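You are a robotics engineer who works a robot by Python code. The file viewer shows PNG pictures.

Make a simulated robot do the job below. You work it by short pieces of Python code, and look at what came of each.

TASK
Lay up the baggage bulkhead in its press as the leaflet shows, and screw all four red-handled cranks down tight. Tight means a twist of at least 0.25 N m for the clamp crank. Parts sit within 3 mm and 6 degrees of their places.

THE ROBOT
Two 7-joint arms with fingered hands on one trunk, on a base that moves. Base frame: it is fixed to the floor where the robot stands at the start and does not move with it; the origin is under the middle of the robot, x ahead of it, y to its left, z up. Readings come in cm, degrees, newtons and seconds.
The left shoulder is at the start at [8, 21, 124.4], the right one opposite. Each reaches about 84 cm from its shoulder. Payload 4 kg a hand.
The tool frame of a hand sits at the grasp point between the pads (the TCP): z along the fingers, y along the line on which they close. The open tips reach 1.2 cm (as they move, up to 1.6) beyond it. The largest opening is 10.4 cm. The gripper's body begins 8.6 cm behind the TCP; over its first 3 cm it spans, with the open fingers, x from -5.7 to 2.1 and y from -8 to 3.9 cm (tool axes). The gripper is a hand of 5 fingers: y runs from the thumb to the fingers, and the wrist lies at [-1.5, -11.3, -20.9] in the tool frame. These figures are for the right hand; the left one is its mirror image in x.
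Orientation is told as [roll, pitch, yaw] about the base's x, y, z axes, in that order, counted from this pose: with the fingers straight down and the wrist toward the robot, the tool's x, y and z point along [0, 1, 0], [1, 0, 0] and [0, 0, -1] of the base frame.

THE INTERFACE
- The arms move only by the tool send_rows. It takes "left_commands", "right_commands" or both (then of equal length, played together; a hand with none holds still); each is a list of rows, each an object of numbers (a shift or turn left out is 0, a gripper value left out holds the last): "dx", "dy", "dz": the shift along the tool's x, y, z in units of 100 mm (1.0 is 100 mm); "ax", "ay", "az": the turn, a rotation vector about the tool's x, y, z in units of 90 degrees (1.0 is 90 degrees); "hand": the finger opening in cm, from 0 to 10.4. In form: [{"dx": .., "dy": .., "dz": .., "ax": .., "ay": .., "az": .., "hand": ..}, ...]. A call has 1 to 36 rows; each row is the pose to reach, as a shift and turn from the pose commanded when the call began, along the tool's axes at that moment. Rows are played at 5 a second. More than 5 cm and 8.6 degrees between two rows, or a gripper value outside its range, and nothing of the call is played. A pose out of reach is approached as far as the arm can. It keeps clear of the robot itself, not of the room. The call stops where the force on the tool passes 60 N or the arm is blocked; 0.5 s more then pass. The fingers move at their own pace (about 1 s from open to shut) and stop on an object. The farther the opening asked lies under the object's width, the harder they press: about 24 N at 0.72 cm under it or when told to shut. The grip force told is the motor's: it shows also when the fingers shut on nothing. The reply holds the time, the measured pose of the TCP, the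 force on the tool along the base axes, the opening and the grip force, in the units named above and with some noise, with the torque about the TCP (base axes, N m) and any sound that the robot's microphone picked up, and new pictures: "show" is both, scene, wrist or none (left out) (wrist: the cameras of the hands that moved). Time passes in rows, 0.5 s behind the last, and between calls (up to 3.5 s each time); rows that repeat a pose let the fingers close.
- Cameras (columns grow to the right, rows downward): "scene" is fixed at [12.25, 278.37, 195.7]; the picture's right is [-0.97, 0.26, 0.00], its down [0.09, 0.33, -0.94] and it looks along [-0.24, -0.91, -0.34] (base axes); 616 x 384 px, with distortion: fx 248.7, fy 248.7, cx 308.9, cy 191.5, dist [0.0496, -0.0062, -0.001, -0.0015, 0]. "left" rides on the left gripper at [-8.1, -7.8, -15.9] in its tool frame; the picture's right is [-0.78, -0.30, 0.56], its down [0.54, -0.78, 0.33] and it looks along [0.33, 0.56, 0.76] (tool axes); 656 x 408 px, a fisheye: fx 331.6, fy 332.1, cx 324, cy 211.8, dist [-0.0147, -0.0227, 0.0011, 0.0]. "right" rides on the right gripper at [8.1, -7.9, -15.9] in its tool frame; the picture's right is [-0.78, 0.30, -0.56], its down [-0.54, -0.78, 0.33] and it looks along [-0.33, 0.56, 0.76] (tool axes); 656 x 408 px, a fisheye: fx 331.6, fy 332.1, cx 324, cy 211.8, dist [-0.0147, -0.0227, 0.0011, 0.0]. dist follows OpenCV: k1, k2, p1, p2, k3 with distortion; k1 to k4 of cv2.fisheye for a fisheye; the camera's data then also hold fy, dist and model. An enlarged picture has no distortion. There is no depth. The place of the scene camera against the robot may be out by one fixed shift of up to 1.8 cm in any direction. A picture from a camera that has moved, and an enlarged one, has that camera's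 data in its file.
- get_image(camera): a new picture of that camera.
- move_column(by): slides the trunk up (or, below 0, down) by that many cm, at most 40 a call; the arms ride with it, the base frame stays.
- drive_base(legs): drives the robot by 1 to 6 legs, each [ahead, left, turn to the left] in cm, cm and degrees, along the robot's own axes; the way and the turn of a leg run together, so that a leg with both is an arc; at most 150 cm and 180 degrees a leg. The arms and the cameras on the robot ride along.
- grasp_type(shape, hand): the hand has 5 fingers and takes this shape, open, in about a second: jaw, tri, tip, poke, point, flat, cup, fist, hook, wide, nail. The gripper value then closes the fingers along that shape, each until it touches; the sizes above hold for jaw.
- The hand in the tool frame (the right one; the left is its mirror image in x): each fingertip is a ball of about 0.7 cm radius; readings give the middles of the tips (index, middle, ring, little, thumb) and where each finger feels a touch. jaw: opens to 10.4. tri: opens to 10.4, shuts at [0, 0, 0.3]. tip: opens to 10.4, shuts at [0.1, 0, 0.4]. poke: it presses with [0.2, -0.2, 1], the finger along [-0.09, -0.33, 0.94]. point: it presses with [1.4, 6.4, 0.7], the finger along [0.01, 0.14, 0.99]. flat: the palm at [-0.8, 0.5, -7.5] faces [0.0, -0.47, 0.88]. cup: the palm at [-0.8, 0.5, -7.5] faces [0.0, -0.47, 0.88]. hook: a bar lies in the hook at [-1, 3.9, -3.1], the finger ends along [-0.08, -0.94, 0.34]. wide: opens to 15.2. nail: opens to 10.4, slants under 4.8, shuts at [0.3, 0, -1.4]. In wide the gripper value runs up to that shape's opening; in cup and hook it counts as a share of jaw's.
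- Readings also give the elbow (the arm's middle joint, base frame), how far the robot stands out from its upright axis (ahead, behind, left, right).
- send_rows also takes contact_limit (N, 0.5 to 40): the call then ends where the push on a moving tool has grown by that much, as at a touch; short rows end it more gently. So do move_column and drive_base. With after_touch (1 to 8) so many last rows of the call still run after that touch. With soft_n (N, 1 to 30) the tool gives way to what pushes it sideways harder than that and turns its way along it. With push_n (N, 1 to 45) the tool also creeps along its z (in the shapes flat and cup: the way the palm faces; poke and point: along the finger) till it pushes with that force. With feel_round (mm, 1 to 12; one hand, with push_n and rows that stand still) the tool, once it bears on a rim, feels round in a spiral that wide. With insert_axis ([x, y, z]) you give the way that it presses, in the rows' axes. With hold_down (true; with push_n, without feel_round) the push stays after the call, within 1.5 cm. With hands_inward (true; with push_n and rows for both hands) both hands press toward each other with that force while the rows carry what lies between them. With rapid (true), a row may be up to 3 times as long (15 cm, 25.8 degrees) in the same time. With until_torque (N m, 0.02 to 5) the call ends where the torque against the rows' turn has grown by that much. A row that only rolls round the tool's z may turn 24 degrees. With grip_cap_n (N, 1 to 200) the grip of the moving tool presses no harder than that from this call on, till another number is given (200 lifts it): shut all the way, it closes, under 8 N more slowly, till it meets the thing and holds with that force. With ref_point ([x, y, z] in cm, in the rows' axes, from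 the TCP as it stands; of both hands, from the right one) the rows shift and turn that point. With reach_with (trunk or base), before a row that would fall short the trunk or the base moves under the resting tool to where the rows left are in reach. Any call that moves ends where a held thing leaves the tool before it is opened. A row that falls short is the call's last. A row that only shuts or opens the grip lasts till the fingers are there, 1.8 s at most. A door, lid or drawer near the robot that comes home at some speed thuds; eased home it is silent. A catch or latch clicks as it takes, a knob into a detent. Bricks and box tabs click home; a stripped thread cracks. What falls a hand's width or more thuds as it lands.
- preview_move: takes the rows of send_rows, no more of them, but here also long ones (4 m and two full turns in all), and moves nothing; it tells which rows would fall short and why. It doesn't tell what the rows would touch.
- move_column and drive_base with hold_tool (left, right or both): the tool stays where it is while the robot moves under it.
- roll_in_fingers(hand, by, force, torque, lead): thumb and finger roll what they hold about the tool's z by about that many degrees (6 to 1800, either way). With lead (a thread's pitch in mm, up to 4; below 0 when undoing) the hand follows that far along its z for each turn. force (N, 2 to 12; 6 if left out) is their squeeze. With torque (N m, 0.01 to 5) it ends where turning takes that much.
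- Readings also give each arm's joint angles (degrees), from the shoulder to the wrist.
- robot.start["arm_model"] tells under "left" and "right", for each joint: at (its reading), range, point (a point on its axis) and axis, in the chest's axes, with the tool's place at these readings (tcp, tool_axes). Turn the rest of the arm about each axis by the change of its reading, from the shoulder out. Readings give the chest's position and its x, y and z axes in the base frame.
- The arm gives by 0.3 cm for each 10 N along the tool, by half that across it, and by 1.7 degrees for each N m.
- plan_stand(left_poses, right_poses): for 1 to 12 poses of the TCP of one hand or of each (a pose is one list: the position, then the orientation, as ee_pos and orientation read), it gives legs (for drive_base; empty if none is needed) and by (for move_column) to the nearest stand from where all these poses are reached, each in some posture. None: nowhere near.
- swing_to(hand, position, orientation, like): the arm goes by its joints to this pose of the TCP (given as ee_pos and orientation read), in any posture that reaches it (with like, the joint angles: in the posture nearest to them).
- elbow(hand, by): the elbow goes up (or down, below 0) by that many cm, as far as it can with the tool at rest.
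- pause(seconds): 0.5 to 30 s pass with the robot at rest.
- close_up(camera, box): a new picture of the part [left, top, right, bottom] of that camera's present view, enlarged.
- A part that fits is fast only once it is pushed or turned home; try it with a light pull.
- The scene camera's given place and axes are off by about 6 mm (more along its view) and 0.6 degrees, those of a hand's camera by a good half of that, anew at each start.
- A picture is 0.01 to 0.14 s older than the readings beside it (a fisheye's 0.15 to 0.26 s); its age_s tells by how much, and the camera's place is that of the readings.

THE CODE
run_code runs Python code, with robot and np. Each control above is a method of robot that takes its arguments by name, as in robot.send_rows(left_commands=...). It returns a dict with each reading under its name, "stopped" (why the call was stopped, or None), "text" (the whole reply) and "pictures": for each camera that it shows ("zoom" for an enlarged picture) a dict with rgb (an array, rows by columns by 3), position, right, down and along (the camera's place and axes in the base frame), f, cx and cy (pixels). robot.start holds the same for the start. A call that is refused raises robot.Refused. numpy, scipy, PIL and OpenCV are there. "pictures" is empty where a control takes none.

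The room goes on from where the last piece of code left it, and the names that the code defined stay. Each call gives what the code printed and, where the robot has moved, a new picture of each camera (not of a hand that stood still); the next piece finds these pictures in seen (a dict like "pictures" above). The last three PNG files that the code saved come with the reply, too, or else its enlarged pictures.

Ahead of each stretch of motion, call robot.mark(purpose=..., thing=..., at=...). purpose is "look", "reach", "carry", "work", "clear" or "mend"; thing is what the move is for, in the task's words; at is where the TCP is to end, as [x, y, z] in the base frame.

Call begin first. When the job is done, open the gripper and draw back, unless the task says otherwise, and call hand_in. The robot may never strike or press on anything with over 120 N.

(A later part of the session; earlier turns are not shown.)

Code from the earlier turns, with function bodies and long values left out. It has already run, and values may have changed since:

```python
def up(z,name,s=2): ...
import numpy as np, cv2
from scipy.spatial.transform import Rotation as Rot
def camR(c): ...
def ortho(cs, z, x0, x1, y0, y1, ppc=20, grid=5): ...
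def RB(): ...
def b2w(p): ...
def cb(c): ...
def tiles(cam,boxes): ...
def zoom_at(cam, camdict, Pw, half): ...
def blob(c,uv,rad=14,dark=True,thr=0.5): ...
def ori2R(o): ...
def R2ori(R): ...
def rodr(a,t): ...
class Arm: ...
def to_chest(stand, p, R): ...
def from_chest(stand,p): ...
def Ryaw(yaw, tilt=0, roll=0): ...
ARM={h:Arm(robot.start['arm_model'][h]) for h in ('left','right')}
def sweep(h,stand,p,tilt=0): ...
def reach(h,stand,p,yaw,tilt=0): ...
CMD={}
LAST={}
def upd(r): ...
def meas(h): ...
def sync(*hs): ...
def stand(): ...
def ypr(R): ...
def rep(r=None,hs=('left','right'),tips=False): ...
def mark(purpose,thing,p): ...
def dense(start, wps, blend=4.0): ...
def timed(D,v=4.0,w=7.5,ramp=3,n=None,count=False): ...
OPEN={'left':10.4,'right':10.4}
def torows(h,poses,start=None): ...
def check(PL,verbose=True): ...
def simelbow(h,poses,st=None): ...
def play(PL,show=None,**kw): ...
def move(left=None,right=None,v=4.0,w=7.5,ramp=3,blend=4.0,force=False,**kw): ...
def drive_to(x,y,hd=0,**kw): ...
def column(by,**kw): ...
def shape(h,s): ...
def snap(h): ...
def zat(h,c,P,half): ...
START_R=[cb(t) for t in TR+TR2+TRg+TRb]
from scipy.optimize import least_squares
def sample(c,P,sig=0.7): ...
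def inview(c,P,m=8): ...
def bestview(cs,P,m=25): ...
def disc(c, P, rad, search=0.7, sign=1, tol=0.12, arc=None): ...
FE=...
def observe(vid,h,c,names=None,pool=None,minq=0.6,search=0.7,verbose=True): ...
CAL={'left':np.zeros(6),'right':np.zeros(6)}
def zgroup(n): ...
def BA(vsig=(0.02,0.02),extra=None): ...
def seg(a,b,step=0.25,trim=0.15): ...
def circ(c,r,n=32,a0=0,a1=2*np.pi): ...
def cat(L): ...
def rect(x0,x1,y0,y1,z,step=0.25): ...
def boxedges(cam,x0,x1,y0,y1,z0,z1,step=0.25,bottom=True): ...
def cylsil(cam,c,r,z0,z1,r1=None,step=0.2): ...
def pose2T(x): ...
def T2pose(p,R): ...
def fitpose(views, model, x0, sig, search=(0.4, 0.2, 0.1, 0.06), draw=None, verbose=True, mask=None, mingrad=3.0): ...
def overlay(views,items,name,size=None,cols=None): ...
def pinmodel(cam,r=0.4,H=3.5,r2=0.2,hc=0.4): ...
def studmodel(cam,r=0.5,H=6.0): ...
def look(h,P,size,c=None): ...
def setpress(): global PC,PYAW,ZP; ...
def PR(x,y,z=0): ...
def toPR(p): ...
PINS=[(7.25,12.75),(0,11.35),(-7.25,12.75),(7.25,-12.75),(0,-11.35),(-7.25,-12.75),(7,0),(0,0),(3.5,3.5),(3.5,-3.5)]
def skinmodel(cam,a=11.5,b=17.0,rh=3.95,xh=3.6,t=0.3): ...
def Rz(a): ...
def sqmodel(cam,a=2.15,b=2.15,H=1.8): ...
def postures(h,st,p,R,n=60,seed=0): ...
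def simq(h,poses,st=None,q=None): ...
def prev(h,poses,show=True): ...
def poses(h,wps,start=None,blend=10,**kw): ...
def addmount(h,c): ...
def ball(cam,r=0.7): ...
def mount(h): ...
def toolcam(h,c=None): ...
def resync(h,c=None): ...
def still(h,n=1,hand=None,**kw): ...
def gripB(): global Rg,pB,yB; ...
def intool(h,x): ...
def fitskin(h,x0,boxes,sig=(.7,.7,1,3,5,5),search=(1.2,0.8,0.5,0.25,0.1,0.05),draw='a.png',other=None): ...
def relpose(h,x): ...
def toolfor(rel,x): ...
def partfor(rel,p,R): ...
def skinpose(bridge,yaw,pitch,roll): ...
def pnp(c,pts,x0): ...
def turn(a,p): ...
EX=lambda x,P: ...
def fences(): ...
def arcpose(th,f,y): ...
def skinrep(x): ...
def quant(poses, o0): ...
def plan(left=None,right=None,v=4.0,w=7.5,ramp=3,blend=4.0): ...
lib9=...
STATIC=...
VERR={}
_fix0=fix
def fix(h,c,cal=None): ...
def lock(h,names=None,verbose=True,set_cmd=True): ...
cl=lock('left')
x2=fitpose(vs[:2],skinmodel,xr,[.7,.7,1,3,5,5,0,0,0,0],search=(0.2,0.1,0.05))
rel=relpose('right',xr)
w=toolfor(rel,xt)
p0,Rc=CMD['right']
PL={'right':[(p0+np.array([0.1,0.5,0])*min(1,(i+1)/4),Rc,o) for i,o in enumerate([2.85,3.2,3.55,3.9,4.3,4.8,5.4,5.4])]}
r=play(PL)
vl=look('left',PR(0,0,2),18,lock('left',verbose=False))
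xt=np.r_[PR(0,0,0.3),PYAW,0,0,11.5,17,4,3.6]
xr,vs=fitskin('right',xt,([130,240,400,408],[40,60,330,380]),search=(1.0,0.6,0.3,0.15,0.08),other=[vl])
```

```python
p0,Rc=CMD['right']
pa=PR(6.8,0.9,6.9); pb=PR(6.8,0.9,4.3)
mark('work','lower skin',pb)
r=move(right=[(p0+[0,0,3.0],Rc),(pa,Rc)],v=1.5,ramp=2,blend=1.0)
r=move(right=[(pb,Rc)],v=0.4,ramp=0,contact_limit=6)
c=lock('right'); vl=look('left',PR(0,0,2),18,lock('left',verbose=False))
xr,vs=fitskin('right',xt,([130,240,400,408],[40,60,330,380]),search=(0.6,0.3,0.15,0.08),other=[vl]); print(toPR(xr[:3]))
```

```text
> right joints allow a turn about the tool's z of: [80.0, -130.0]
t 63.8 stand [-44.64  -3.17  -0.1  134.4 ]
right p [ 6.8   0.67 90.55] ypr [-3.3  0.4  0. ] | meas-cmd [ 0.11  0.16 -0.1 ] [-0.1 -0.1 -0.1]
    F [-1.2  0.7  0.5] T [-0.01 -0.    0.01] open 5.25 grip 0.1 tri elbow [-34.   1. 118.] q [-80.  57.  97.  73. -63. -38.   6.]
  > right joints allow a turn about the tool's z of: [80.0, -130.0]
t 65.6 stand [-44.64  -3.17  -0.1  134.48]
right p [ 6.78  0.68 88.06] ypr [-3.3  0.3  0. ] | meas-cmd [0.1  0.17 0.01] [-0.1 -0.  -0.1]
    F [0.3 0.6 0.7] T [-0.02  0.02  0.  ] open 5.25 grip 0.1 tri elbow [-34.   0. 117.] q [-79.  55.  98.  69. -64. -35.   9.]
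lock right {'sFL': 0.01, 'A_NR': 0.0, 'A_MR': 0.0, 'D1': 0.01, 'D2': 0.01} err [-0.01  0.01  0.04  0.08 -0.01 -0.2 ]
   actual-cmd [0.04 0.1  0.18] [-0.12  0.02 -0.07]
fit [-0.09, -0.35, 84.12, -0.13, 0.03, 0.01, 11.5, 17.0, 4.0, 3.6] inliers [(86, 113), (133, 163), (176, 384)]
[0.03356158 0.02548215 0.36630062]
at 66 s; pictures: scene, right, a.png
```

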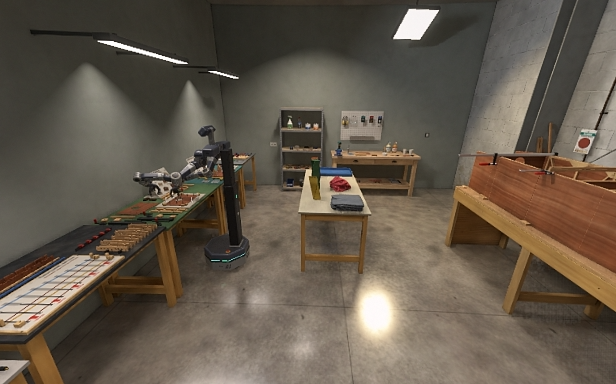

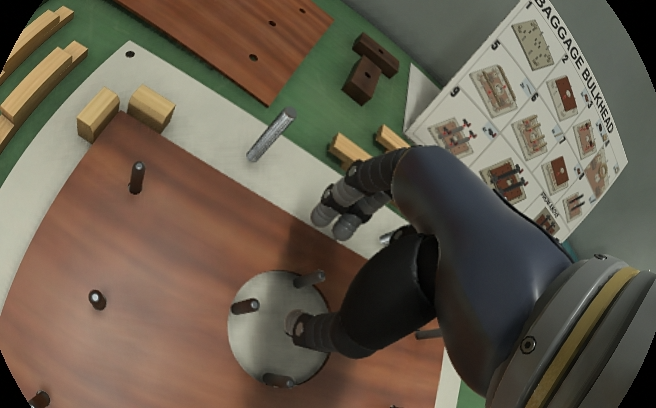

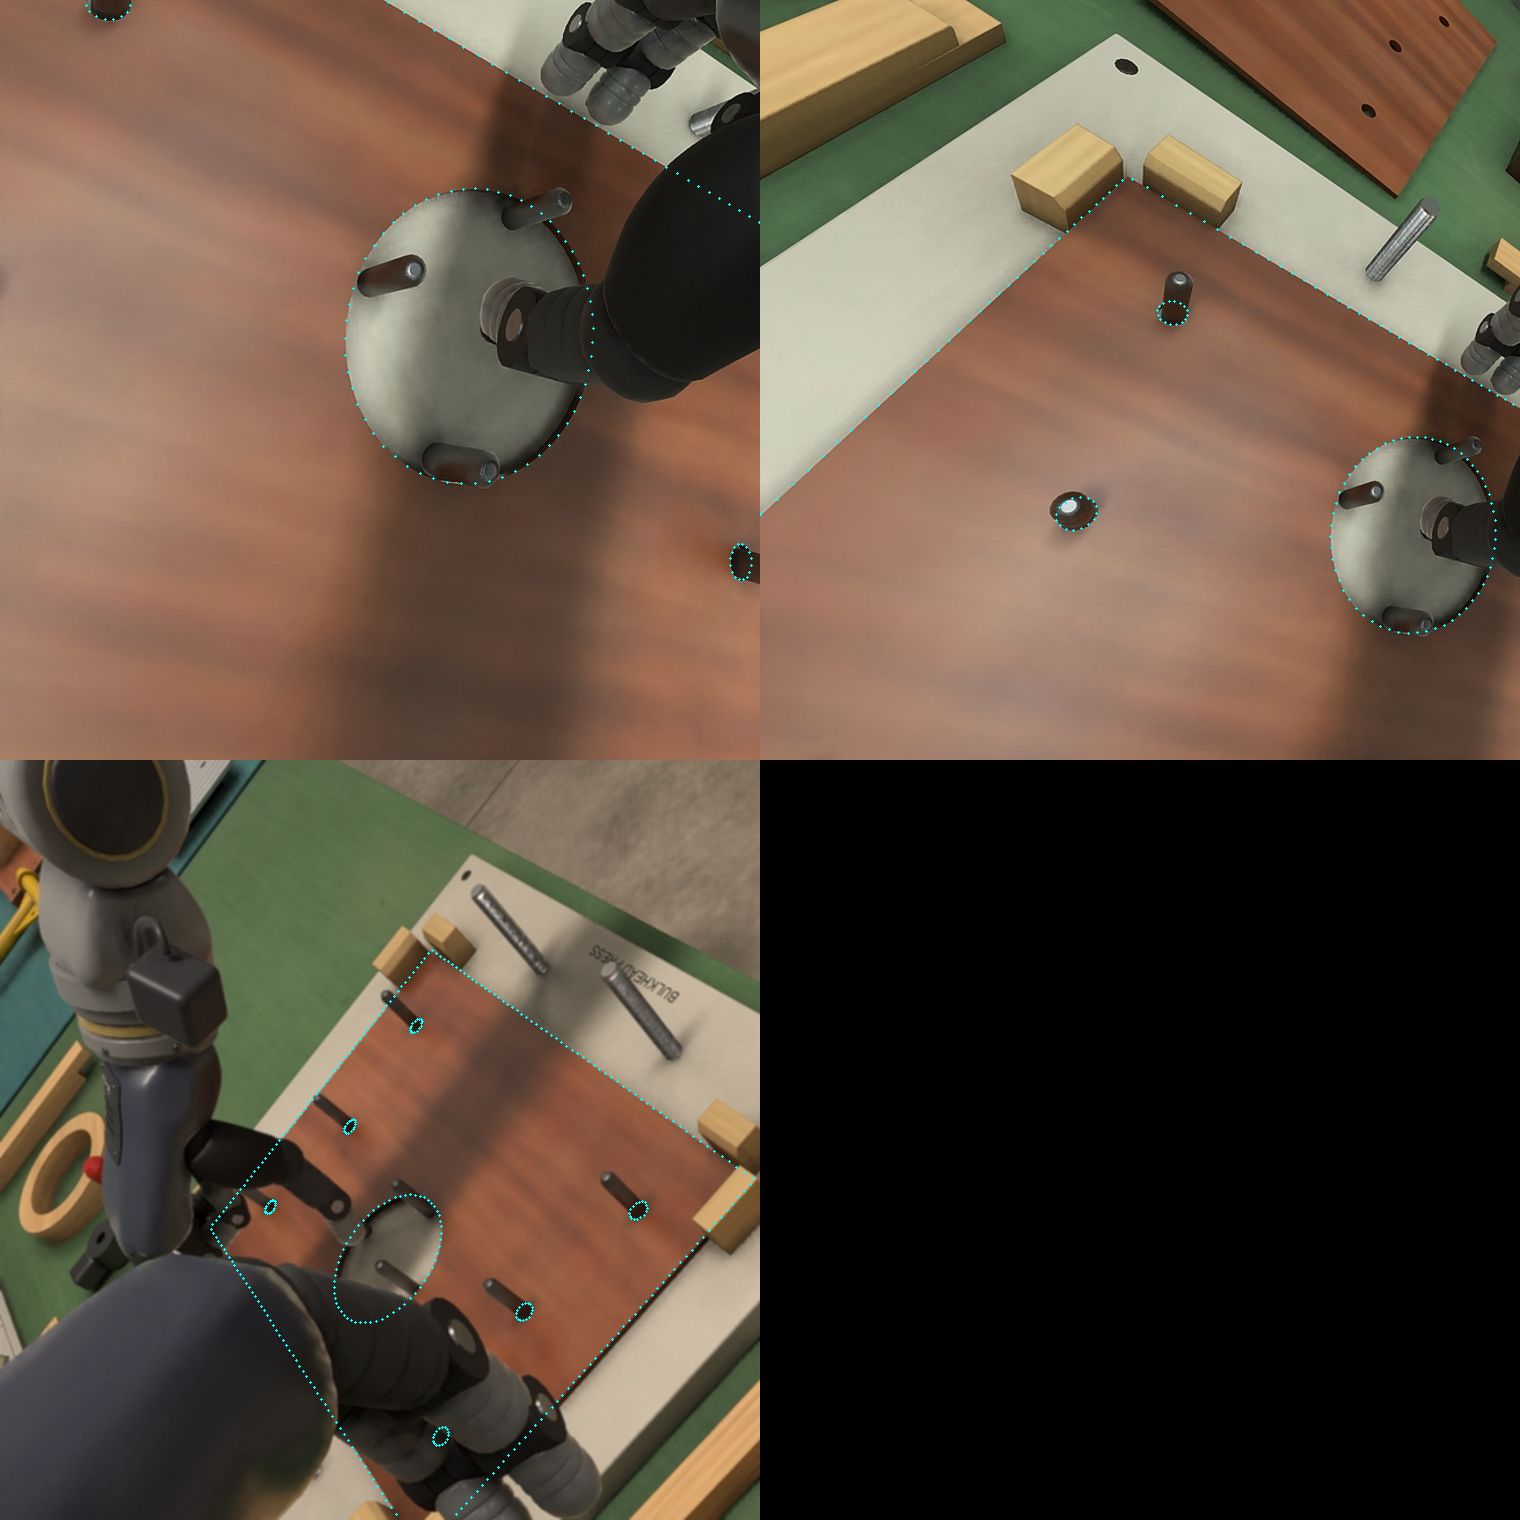

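```python
src=open('lib.py').read()
i=src.index('def fitpose'); j=src.index('def overlay')
fp=src[i:j].replace("    if verbose: print('fit'","    FIT['inl']=inl; FIT['frac']=sum(a for a,b in inl)/max(1,sum(b for a,b in inl))\n    if verbose: print('fit'")
FIT={}; exec(fp); open('lib.py','a').write('\nFIT={}\n'+fp)
ZS=0.35; ZT=ZP-1.8; print(ZP,ZT)
def bestposture(h,st,p,R,n=40,verbose=True):
    A=ARM[h]; pc,Rc=to_chest(st,p,R); rng=np.random.default_rng(1); best=None; sg=1 if h=='left' else -1
    for i in range(n):
        q=A.rng[:,0]+rng.random(7)*(A.rng[:,1]-A.rng[:,0]); q[5]=-abs(q[5]); q[1]=abs(q[1]); q[4]*=0.5; q[2]*=0.6; q,ep,er=A.ik(pc,Rc,q,it=50)
        if ep>0.05 or er>0.2 or q[5]>0.3: continue
        e=A.fk(q,True)[2][3]; cost=-min(A.margin(q),25)+0.08*abs(np.degrees(q[2])+30)+0.05*abs(np.degrees(q[4]))+0.5*max(0,18-sg*e[1])+max(0,99-(e[2]+st[3]))
        if best is None or cost<best[0]: best=(cost,q,from_chest(st,e))
    if best is None: print('no posture'); return None
    if verbose: print(np.degrees(best[1]).round(),'margin',round(A.margin(best[1])),'elbow',best[2].round())
    return best[1]
def swing(h,p,R,like=None):
    kw={} if like is None else {'like':[float(v) for v in np.degrees(like)]}
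    r=upd(robot.swing_to(hand=h,position=[float(v) for v in b2w(p)],orientation=[float(v) for v in R2ori(RB()@R)],**kw)); CMD[h]=(np.array(p,float),R); rep(r,(h,)); return r
qr=bestposture('right',stand(),[2,-36,108],Ryaw(55))
st=list(stand()); st[3]-=9
q0=np.radians(LAST['left_joint angles']); s0=(CMD['left'][0]-[0,0,9],CMD['left'][1])
P1=poses('left',[([1,41.4,83.6],Ryaw(-106)),([1,41.4,93],Ryaw(-106)),(PR(7.25,-12.75,9),Ryaw(-90)),(PR(7.25,-12.75,2),Ryaw(-90)),(PR(7.25,-12.75,9),Ryaw(-90)),([-12.7,42.5,92],Ryaw(-85)),([-12.7,42.5,83.6],Ryaw(-85)),([-12.7,42.5,92],Ryaw(-85)),(PR(-7.25,-12.75,9),Ryaw(-90)),(PR(-7.25,-12.75,2),Ryaw(-90))],start=s0,blend=1)
print(simq('left',P1,st)[::4].round(0))
```

```text
83.75425840826064 81.95425840826064
[ 77.  70. -80.  88.  97. -73. -50.] margin 30 elbow [-32. -52. 124.]
[[ -23.   42.  114.    1.    0.   56.   69.  -60.   40.   85. -114. -121.]
 [ -22.   40.  112.    9.    0.   53.   65.  -62.   30.   82. -106. -131.]
 [ -24.   40.  109.    8.    0.   55.   60.  -60.   58.   85. -107. -103.]
 [ -21.   35.  107.   20.    0.   44.   53.  -61.   72.   82.  -95.  -79.]
 [ -16.   29.  107.   34.    0.   23.   54.  -61.   71.   78.  -81.  -59.]
 [ -12.   20.  108.   48.    0.    1.   57.  -60.   54.   75.  -67.  -52.]
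 [ -14.   25.  107.   41.    0.   14.   54.  -62.   70.   74.  -74.  -48.]
 [ -24.   33.  103.   28.    0.   45.   44.  -66.   90.   73.  -87.  -56.]
 [ -33.   37.  102.   14.    0.   73.   41.  -68.   94.   77. -101.  -74.]
 [ -38.   40.  105.    4.    0.   88.   48.  -64.   82.   81. -111.  -95.]
 [ -38.   40.  105.    7.    0.   90.   48.  -66.   70.   77. -108. -110.]
 [ -38.   37.  102.    4.    0.   90.   41.  -67.   94.   79. -111.  -87.]
 [ -35.   33.   99.   13.    0.   78.   31.  -75.  109.   70. -102.  -65.]
 [ -27.   30.  100.   28.    0.   44.   33.  -74.  107.   61.  -87.  -42.]
 [ -19.   24.  102.   44.    0.   13.   40.  -69.   90.   56.  -71.  -30.]]
at 66 s; pictures: none, as the robot has not moved
```

```python
p0,Rc=CMD['right']
wr=[(p0+[0,-1,7],Rc),([4,-20,100],Ryaw(20)),([2,-36,103],Ryaw(50))]
P1=poses('right',wr); print(simq('right',P1)[::3].round(0)); print(simq('right',P1)[-1].round(0)); prev('right',P1)
postures('right',stand(),[2,-36,103],Ryaw(50),40);
```

```text
[[ -34.    1.  118.   28.    0.  -79.   56.   97.   71.  -63.  -37.    7.]
 [ -34.    1.  119.   28.    0.  -79.   58.   96.   91.  -43.  -50.  -24.]
 [ -28.   -3.  115.   39.    0.  -64.   50.   93.  104.  -20.  -76.  -57.]
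 [ -19.  -11.  114.   11.    0.  -32.   48.   80.   99.  -10. -104.  -85.]
 [ -12.  -17.  119.    1.    0.  -12.   60.   81.   88.  -25. -114. -112.]]
[ -12.  -17.  119.    1.    0.  -12.   60.   81.   88.  -25. -114. -112.]
['every row is in reach']
[  67.  103. -129.   88.  155.  -32.  -76.] margin 9 elbow [-27. -51. 142.]
[ 79.  60. -81.  88.  86. -71. -48.] margin 28 elbow [-34. -50. 119.]
[ 68.  41. -52.  88.  65. -91. -53.] margin 24 elbow [-31. -42. 111.]
[ -12.   58.   79.   88.  -23. -115. -111.] margin 0 elbow [-12. -17. 119.]
[-101.  -66.   93.   88.   92.  -66.  -48.] margin 0 elbow [-34. -51. 122.]
[  -7.   93.  115.   88.  -66.  -90. -135.] margin 25 elbow [ -7. -19. 137.]
[-107.  -46.  117.   88.   72.  -85.  -51.] margin 0 elbow [-32. -45. 113.]
[  10.  112.  147.   88.  -93.  -65. -140.] margin 0 elbow [-10. -28. 148.]
[  58.  111. -144.   88.    8.   30.   80.] margin 3 elbow [-23. -48. 147.]
[ 77.  55. -74.  88. -99.  77. 131.] margin 30 elbow [-33. -48. 117.]
[  70.   43.  -57.   88. -112.   88.  128.] margin 27 elbow [-32. -43. 112.]
[  31.   31.    3.   88. -142.  109.  112.] margin 6 elbow [-25. -31. 108.]
[  14.   33.   27.   88. -155.  114.  103.] margin 1 elbow [-22. -27. 109.]
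[-101.  -65.   93.   88.  -88.   66.  132.] margin 1 elbow [-34. -51. 122.]
[-107.  -46.  117.   88. -108.   85.  129.] margin 0 elbow [-32. -45. 113.]
[ 10. 112. 147.  88.  87.  65.  40.] margin 0 elbow [-10. -28. 148.]
at 66 s; pictures: scene
```

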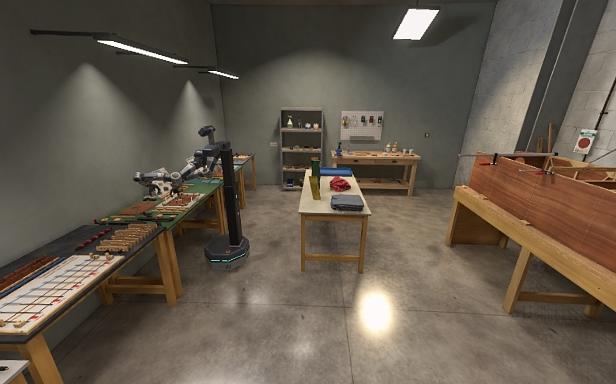

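```python
mark('clear','lower skin',[2,-36,103])
r=move(right=[(p0+[0,-1,6],Rc),([5,-8,100],Ryaw(5))],v=4)
r=swing('right',[2,-36,103],Ryaw(50),np.radians([68,41,-52,88,65,-91,-53]))
mark('reach','square block',[1,41.4,83.6])
r=column(-9)
```

```text
> right joints allow a turn about the tool's z of: [170.0, -170.0]
t 67.1 stand [-44.64  -3.17  -0.1  134.22]
right p [ 4.95 -8.12 99.83] ypr [ 5.3  0.2 -0.1] | meas-cmd [-0.05 -0.12 -0.17] [-0.1 -0.2  0.3]
    F [-0.2  0.2  0.2] T [ 0.01  0.   -0.02] open 5.25 grip 0.1 tri elbow [-34.   1. 119.] q [-80.  59.  94.  99. -41. -58. -30.]
t 72.5 stand [-44.64  -3.17  -0.1  134.44]
right p [  1.95 -35.99 102.95] ypr [49.9  0.1  0.2] | meas-cmd [-0.05  0.01 -0.05] [ 0.2  0.1 -0.1]
    F [ 0.6 -0.6  0.2] T [-0.01 -0.01  0.  ] open 5.25 grip 0.1 tri elbow [-31. -41. 110.] q [ 66.  40. -49.  88.  64. -93. -53.]
t 74.2 stand [-44.64  -3.17  -0.1  125.51]
left p [ 0.94 41.44 96.95] ypr [-106.4    0.2   -0.1] | meas-cmd [0. 0. 0.] [0. 0. 0.]
    F [ 0.9 -0.2 -0.6] T [-0.04  0.05 -0.01] open 6.02 grip 0.0 tri elbow [-23.  42. 115.] q [  57.   71.  -59.   41.   86. -116. -120.]
right p [  2.07 -36.    93.98] ypr [49.9  0.1  0.1] | meas-cmd [0. 0. 0.] [0. 0. 0.]
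    F [-0.6  0.7 -1.3] T [0.03 0.02 0.  ] open 5.25 grip 0.0 tri elbow [-31. -42. 102.] q [ 66.  40. -50.  89.  64. -93. -53.]
at 74 s; pictures: scene, right, left
```

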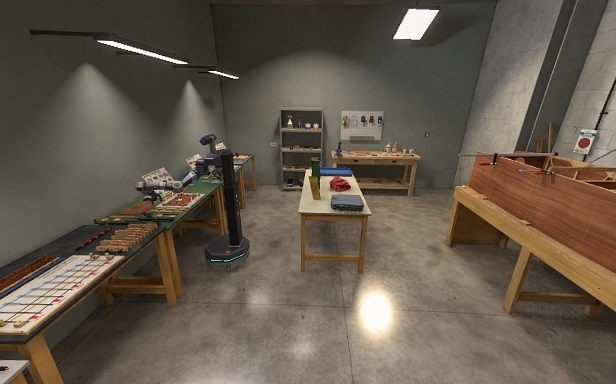

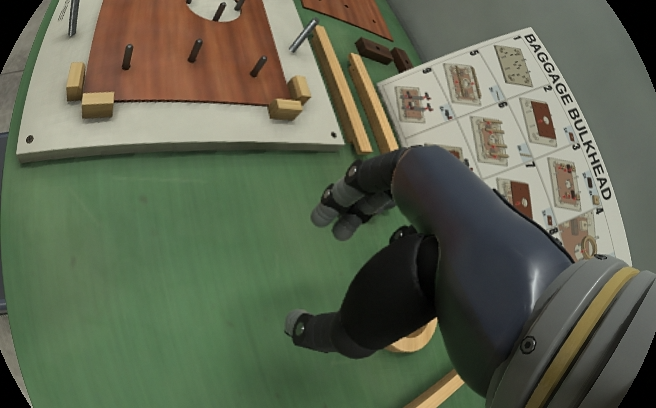

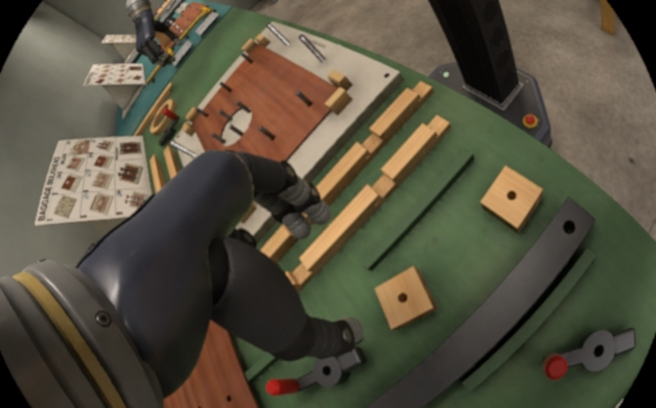

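```python
cl=lock('left'); cr=lock('right')
def blockmodel(a,b,H=1.8):
    def m(cam): return cat([boxedges(cam,-a,a,-b,b,-H,0,step=0.2),circ([0,0,0],0.47,24)])
    return m
for n,y in (('S1',5.0),('S2',-16.3)):
    P=FE[n][0]; vs=[look('left',P,4,cl),fix('right',bestview(START_R,P,60))]
    x=fitpose(vs[:1],sqmodel,[*P,y,0,0,2.2,2.2,1.85],[.3,.3,0,5,0,0,.2,.2,.2],search=(0.2,0.1,0.05),draw='a.png')
def railmodel(cam,w=1.0,L=16.9,n0=5.75,n1=7.85,e=14.85,H=1.8):
    # long axis y; origin on the top face
    def sg(a,b,n):
        s=np.linspace(0.1,0.9,n)[:,None]; a=np.array(a,float); b=np.array(b,float); t=(b-a)/np.linalg.norm(b-a); return a+s*(b-a),np.tile(t,(n,1))
    Ls=[]
    for x in (-w,w):
        for y0,y1,n in ((-n0,n0,40),(n1,e,24),(-e,-n1,24)): Ls.append(sg([x,y0,0],[x,y1,0],n))
        for s in (1,-1): Ls.append(sg([x,s*e,-H/2],[x,s*L,-H/2],6))
    for s in (1,-1):
        for y,z in ((n0,0),(n1,0),(e,0),(L,-H/2)): Ls.append(sg([-w,s*y,z],[w,s*y,z],7))
    if abs(cam[0])>2: Ls.append(sg([np.sign(cam[0])*w,-L,-H],[np.sign(cam[0])*w,L,-H],60))
    return cat(Ls)
z=look('left',[-6,28,84],13,cl); ortho([z],ZT+1.85,-21,8,21,34,ppc=45,grid=1).save('b.png')
z=zat('left',cl,[-8,25,84],30); up(z,'c.png',1.5)
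```

```text
lock left {'sNL': 0.01, 'S1': 0.0, 'S2': 0.0, 'K1': 0.01, 'K2': 0.01, 'B1n': 0.0} err [ 0.03 -0.   -0.03  0.06 -0.05  0.08]
   actual-cmd [-0.08 -0.28 -0.  ] [-0.06  0.12  0.05]
lock right {'sNR': 0.01, 'sFR': 0.01, 'D1': 0.01, 'D2': 0.02} err [-0.07 -0.04  0.03 -0.04  0.    0.15]
   actual-cmd [-0.15  0.04  0.06] [-0.23  0.05 -0.09]
fit [-12.7, 42.41, 83.84, 5.08, 0.0, 0.0, 2.2, 2.2, 1.87] inliers [(134, 143)]
fit [0.98, 41.31, 83.84, -16.27, 0.0, 0.0, 2.2, 2.2, 1.85] inliers [(135, 143)]
at 74 s; pictures: a.png, b.png, c.png
```

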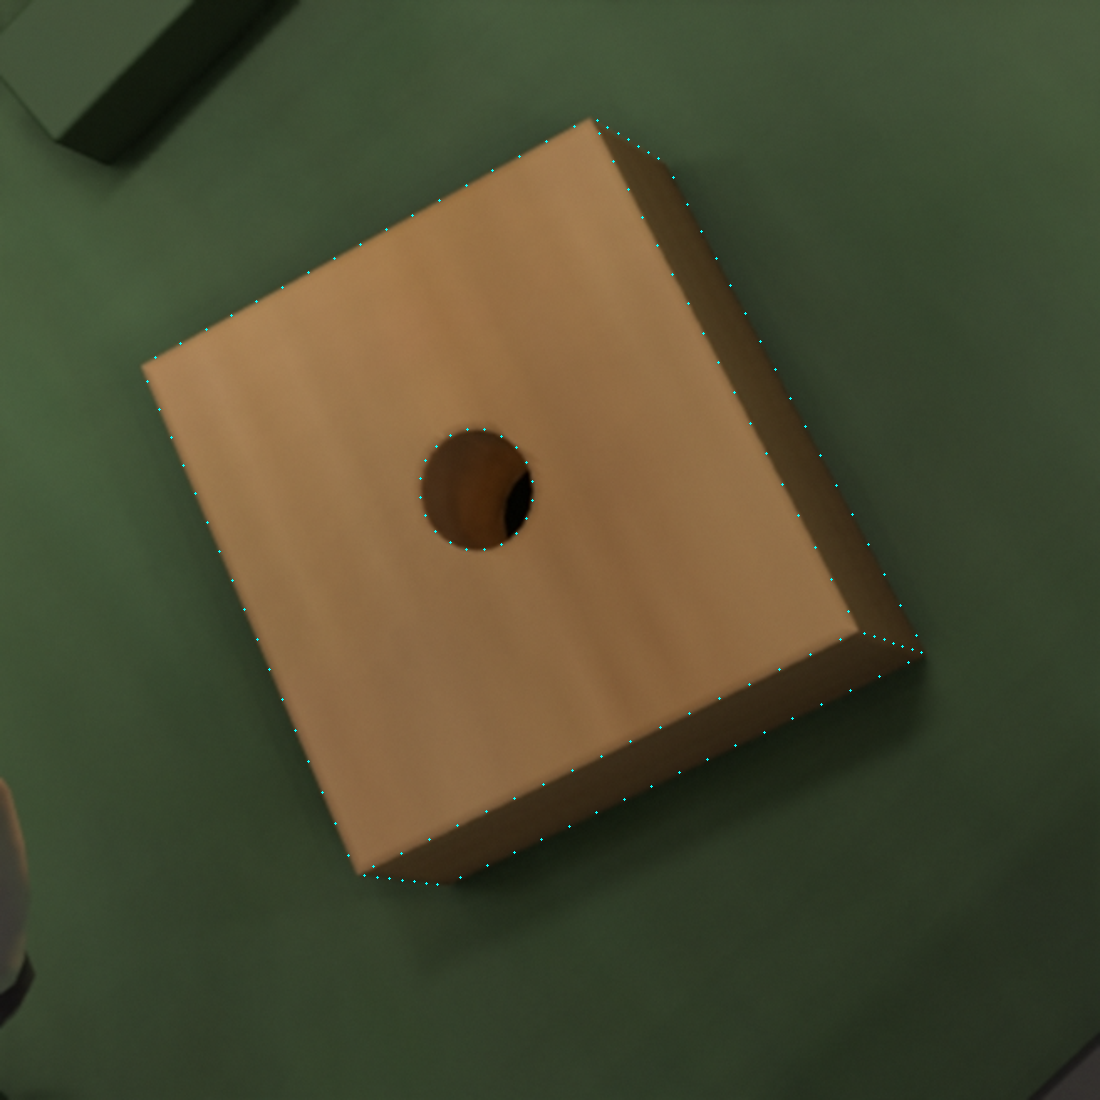

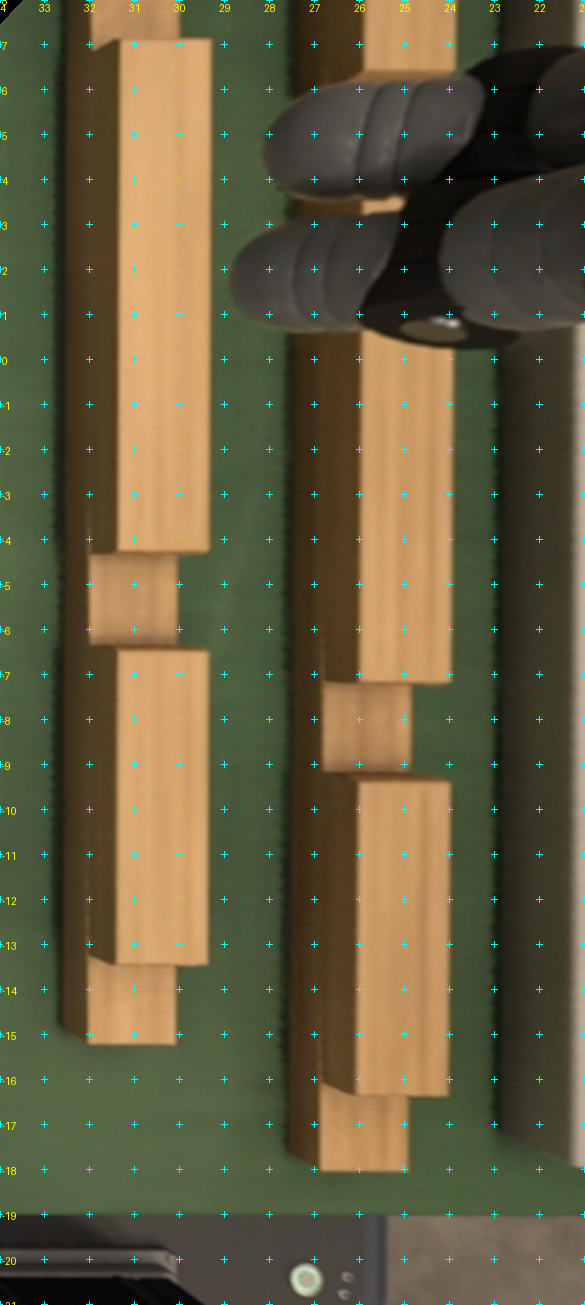

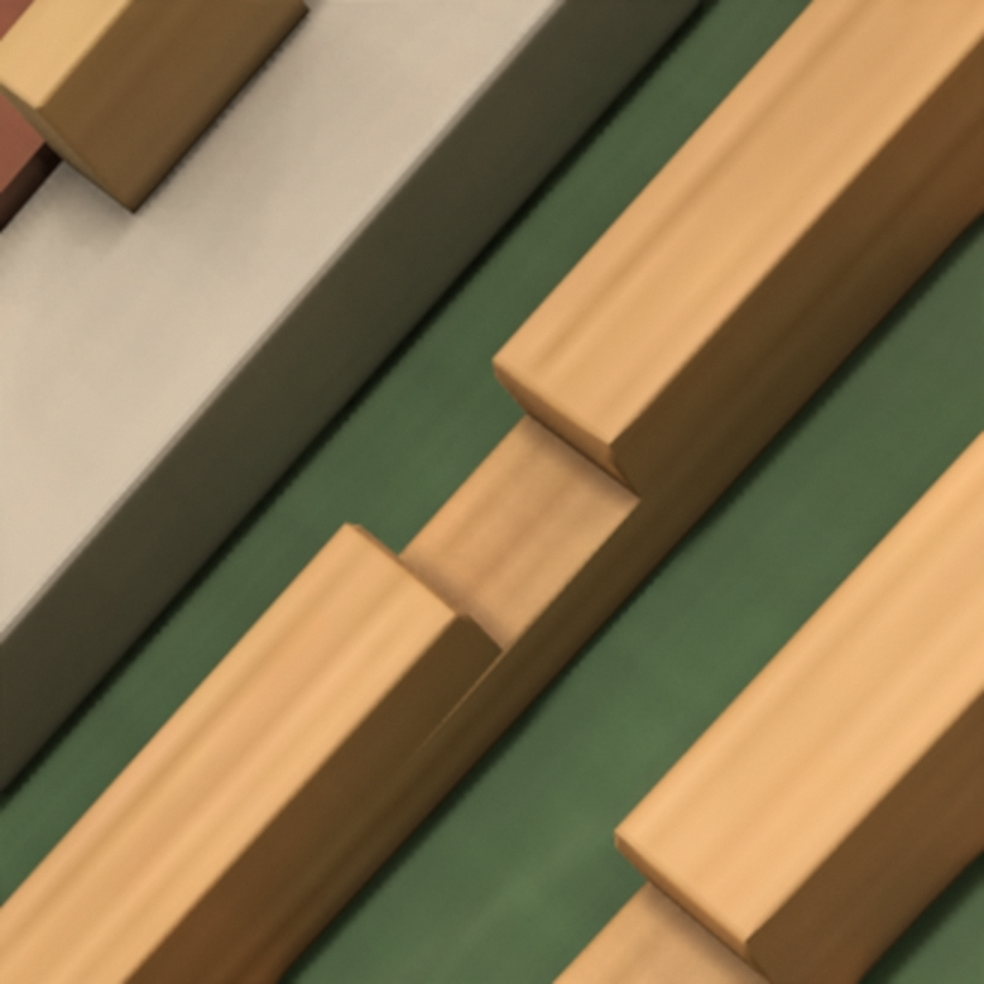

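```python
lib10=r'''
def fitpart(h,model,x0,size,sig=(.5,.5,.05,3,0,0),search=(0.4,0.2,0.1,0.05),draw='a.png',other=None,relock=True,at=None,verbose=True):
    c=lock(h,verbose=False) if relock else snap(h); x0=np.array(x0,float); q,Q=pose2T(x0)
    pts=[q+Q@np.array(a,float) for a in (at or [(0,0,0)])]
    vs=[look(h,P,size,c) for P in pts if inview(c,P,4)]
    if other:
        c2=lock(other,verbose=False); vs+=[look(other,P,size,c2) for P in pts if inview(c2,P,4)]
    sg=list(sig)+[0]*(len(x0)-6)
    return fitpose(vs,model,x0,sg,search=search,draw=draw,verbose=verbose)
def gpose(x,gp,gyaw,near=None):
    q,Q=pose2T(x); return q+Q@np.array(gp,float),Ryaw(x[3]+gyaw)
def close(h,f):
    r=upd(robot.send_rows(**{h+'_commands':[{'hand':0.0}]},grip_cap_n=f)); OPEN[h]=0.0; rep(r,(h,),True); return r
def down(h,p,R,limit=5,v=0.5):
    return move(**{h:[(p,R)]},v=v,w=2,ramp=0,contact_limit=limit)
def unstatic(*ns):
    for n in ns:
        if n in STATIC: STATIC.remove(n)
'''
open('lib.py','a').write(lib10); exec(lib10)
SQ=blockmodel(2.2,2.2,1.82); GZ=-0.27
x=np.array([0.98,41.31,83.8,-16.27,0,0]); unstatic('S2')
g=gpose(x,(0,0,GZ),-90)
mark('reach','square block',g[0])
r=move(left=[(g[0]+[0,0,2.4],g[1],5.6)],v=3.5)
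x=fitpart('left',SQ,x,4.5); assert FIT['frac']>0.55
g=gpose(x,(0,0,GZ),-90); g=(g[0]+g[1]@np.array([0,0.06,0]),g[1])
r=down('left',*g); assert not r['stopped']
r=close('left',10)
x=fitpart('left',SQ,x,4.5,sig=(.5,.5,.1,3,2,2)); rel=relpose('left',x); print(rel[0].round(2),ypr(rel[1]))
```

```text
> left joints allow a turn about the tool's z of: [40.0, -310.0]
t 75.9 stand [-44.64  -3.17  -0.1  125.51]
left p [ 1.12 41.47 86.09] ypr [-106.4   -0.3    0. ] | meas-cmd [0.14 0.16 0.16] [ 0.3 -0.1 -0.1]
    F [ 0.6 -0.2  0.1] T [ 0.01 -0.01  0.01] open 5.63 grip 0.1 tri elbow [-22.  40. 111.] q [  52.   64.  -61.   28.   79. -105. -133.]
fit [0.97, 41.32, 83.87, -16.3, 0.0, 0.0] inliers [(161, 183)]
  > left joints allow a turn about the tool's z of: [30.0, -310.0]
t 78.3 stand [-44.64  -3.17  -0.1  125.51]
left p [ 1.25 41.55 83.54] ypr [-106.2    0.2    0. ] | meas-cmd [ 0.29  0.29 -0.06] [-0.2  0.1  0.1]
    F [-0.2 -0.2 -0.3] T [-0.03  0.05  0.03] open 5.63 grip 0.0 tri elbow [-20.  38. 111.] q [  48.   64.  -60.   20.   79. -102. -138.]
  > left_mean force: [-0.07, -0.04, 0.14]
  > left_touch: [[-0.81, 2.05, 0.38], [0.76, 2.09, 0.39], -, -, [-0.12, -2.28, 0.22]]
  > right_mean force: [0.16, -0.1, 0.13]
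  > left joints allow a turn about the tool's z of: [30.0, -310.0]
t 79.8 stand [-44.64  -3.17  -0.1  125.51]
left p [ 1.27 41.54 83.54] ypr [-106.2    0.2    0. ] | meas-cmd [ 0.31  0.28 -0.06] [-0.2  0.1  0.1]
    F [-0.7 -0.5  0.1] T [0.03 0.01 0.  ] open 3.86 grip 10.0 tri elbow [-20.  38. 111.] q [  48.   64.  -60.   20.   79. -102. -138.]
    tips [[-0.84, 2.65, 0.4], [0.77, 2.65, 0.39], [2.5, -0.69, -6.0], [3.56, -0.73, -6.58], [-0.02, -2.73, 0.33]]
fit [1.05, 41.58, 83.9, -16.36, 0.01, 0.3] inliers [(132, 183)]
[ 0.06 -0.21 -0.46] [-90.02   0.6    0.01]
at 80 s; pictures: scene, left, a.png
```

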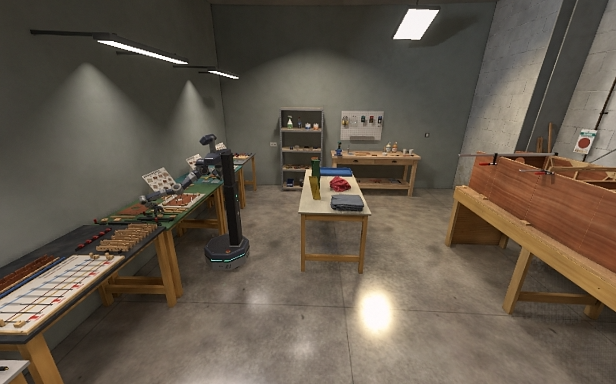

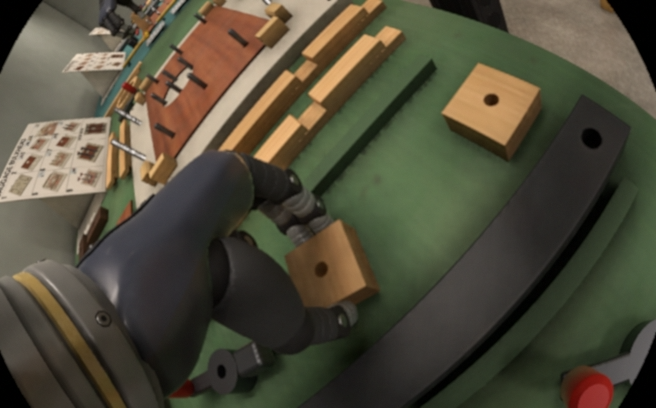

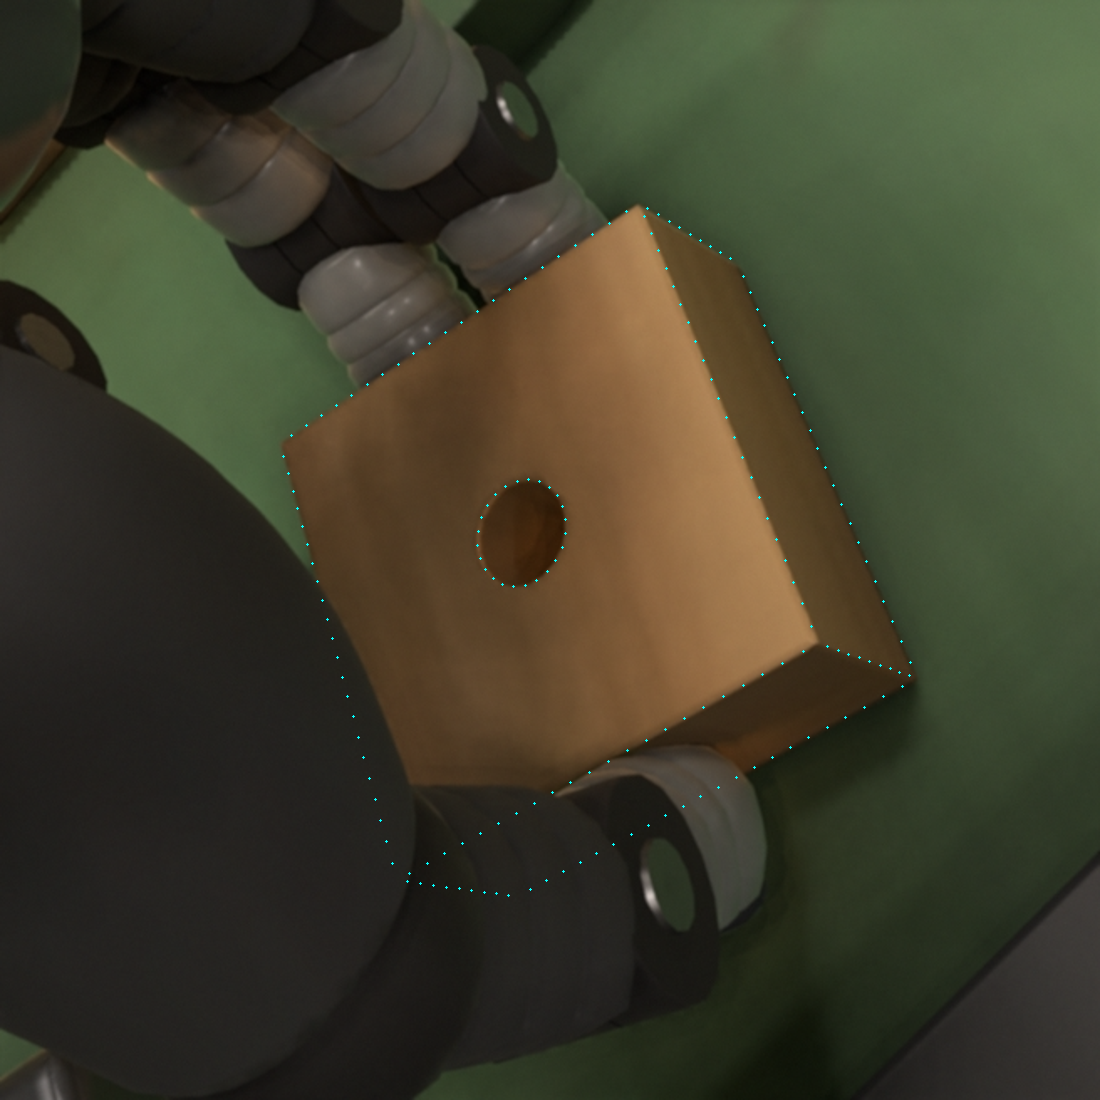

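```python
def carry_to(h,rel,xt,zc=92.0,thing='',v=4.0,lift=None):
    w=toolfor(rel,xt); p0,Rc=CMD[h]; mark('carry',thing,w[0])
    wps=[(np.r_[p0[:2],max(zc,p0[2])],Rc),(np.r_[w[0][:2],max(zc,w[0][2]+1)],w[1]),w]
    return move(**{h:wps},v=v,blend=lift or 4.0)
xt=np.r_[PR(7.25,-12.75,6.0),PYAW,0,0]
r=carry_to('left',rel,xt,92.5,'square block')
x=fitpart('left',SQ,partfor(rel,*CMD['left']),4.5,sig=(.5,.5,.2,3,3,3),other='right'); print(toPR(x[:3]).round(2))
x1=fitpart('left',SQ,x,4.5,sig=(.5,.5,.2,3,3,3),draw=None); print(toPR(x1[:3]).round(2))
lock('left');
```

```text
> left_touch: [[-0.85, 2.09, 0.41], [0.8, 2.05, 0.39], -, -, [0.04, -2.31, 0.3]]
  > left joints allow a turn about the tool's z of: [40.0, -170.0]
t 84.7 stand [-44.64  -3.17  -0.1  125.21]
left p [  7.47 -13.2   89.27] ypr [-90.1   0.5   0.4] | meas-cmd [ 0.31  0.15 -0.02] [ 0.1 -0.4  0.1]
    F [-0.4 -0.1 -0.2] T [ 0.01  0.01 -0.01] open 3.82 grip 9.9 tri elbow [-12.  20. 108.] q [  2.  57. -60.  55.  75. -67. -52.]
fit [7.3, -13.25, 89.67, -0.15, -4.71, 0.48] inliers [(65, 183), (62, 183)]
[  7.46 -12.86   5.92]
fit [7.3, -13.17, 89.87, -0.28, -1.5, 0.57] inliers [(130, 183)]
[  7.46 -12.77   6.12]
lock left {'sNR': 0.0} err [ 0.01  0.01 -0.01  0.01 -0.07 -0.05]
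   actual-cmd [ 0.  0. -0.] [ 0. -0. -0.]
at 85 s; pictures: scene, left, a.png
```

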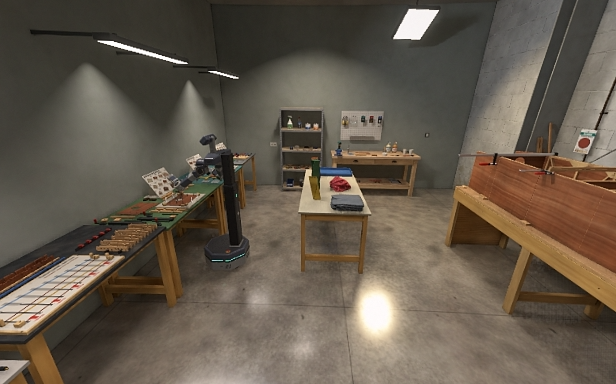

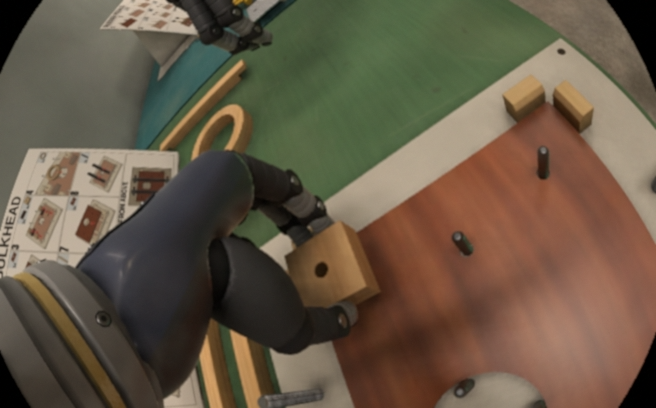

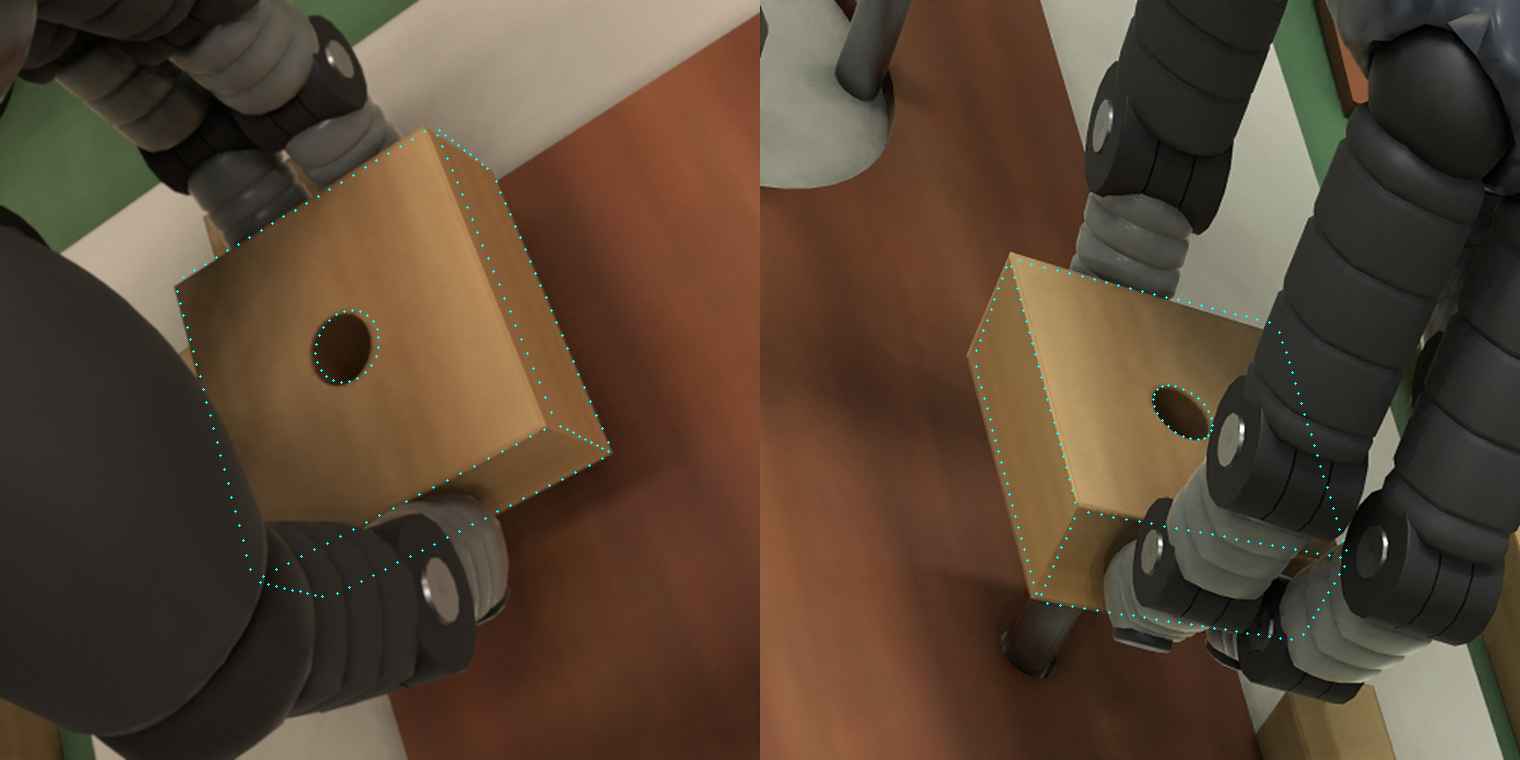

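```python
def sg(a,b,n):
    s=np.linspace(0.08,0.92,n)[:,None]; a=np.array(a,float); b=np.array(b,float); t=(b-a)/np.linalg.norm(b-a); return a+s*(b-a),np.tile(t,(n,1))
def rectn(x0,x1,y0,y1,z,nx,ny): return [sg([x0,y0,z],[x1,y0,z],nx),sg([x0,y1,z],[x1,y1,z],nx),sg([x0,y0,z],[x0,y1,z],ny),sg([x1,y0,z],[x1,y1,z],ny)]
def fencemodel(cam,a0=12.05,a1=13.3,b0=13.45,b1=16.45,c0=17.5,c1=18.75,d0=8.45,d1=11.45,H=2.0,PX=17.8,PY=21.4):
    L=[]
    for sx in (1,-1):
        for sy in (1,-1):
            L+=rectn(sx*a0,sx*a1,sy*b0,sy*b1,H,4,10)+rectn(sx*d0,sx*d1,sy*c0,sy*c1,H,10,4)+[circ([sx*16.6,sy*20.2,0],0.405,14)]
    return cat(L+rectn(-PX,PX,-PY,PY,0,50,60))
VERR.clear(); cr=lock('right'); cl=lock('left',set_cmd=False)
vsr=[look('right',PR(a,-16,2),5,cr) for a in (11,-11)]
xp=[*PR(0,0),PYAW,0,0]
x=fitpose(vsr+[fix('right',v) for v in START_R[20:29]],fencemodel,xp+[12.05,13.3,13.45,16.45,17.5,18.75,8.45,11.45,2.0,17.8,21.4],[.05,.05,0,0.02,0,0]+[.2]*11,search=(0.2,0.1,0.05))
overlay(vsr,[(fencemodel,x)],'a.png'); print(toPR(x[:3]))
for pin in PINS[3:6]:
    P=PR(*pin); v=look('right',P+[0,0,2],3,cr)
    xx=fitpose([v],pinmodel,[*(P+[0,0,.35]),0,0,0,.39,3.15,.17],[.3,.3,0,0,0,0,.1,.2,0],search=(0.15,0.08,0.04),verbose=False,draw='b.png' if pin[0]==0 else None); print(pin,toPR(xx[:3]).round(2),xx[6:].round(2))
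```

```text
lock right {'sNR': 0.01, 'sFR': 0.0, 'D1': 0.01, 'D2': 0.01} err [-0.07 -0.05  0.06 -0.05 -0.03 -0.09]
   actual-cmd [-0. -0.  0.] [-0.  0. -0.]
lock left {'sNR': 0.0} err [ 0.01  0.01 -0.01  0.01 -0.07 -0.05]
fit [-0.11, -0.41, 83.75, -0.23, 0.0, 0.0, 11.81, 13.06, 13.49, 16.49, 17.31, 18.58, 8.28, 11.35, 2.12, 17.93, 21.44] inliers [(53, 89), (86, 112), (72, 91), (13, 16), (80, 121), (50, 74), (105, 122), (41, 106), (31, 32), (93, 112)]
[ 0.01183694 -0.04062311  0.        ]
(7.25, -12.75) [  7.25 -12.74   0.35] [0.4  3.17 0.17]
(0, -11.35) [ -0.01 -11.42   0.35] [0.39 3.13 0.17]
(-7.25, -12.75) [ -7.24 -12.78   0.35] [0.4  3.15 0.17]
at 85 s; pictures: a.png, b.png
```

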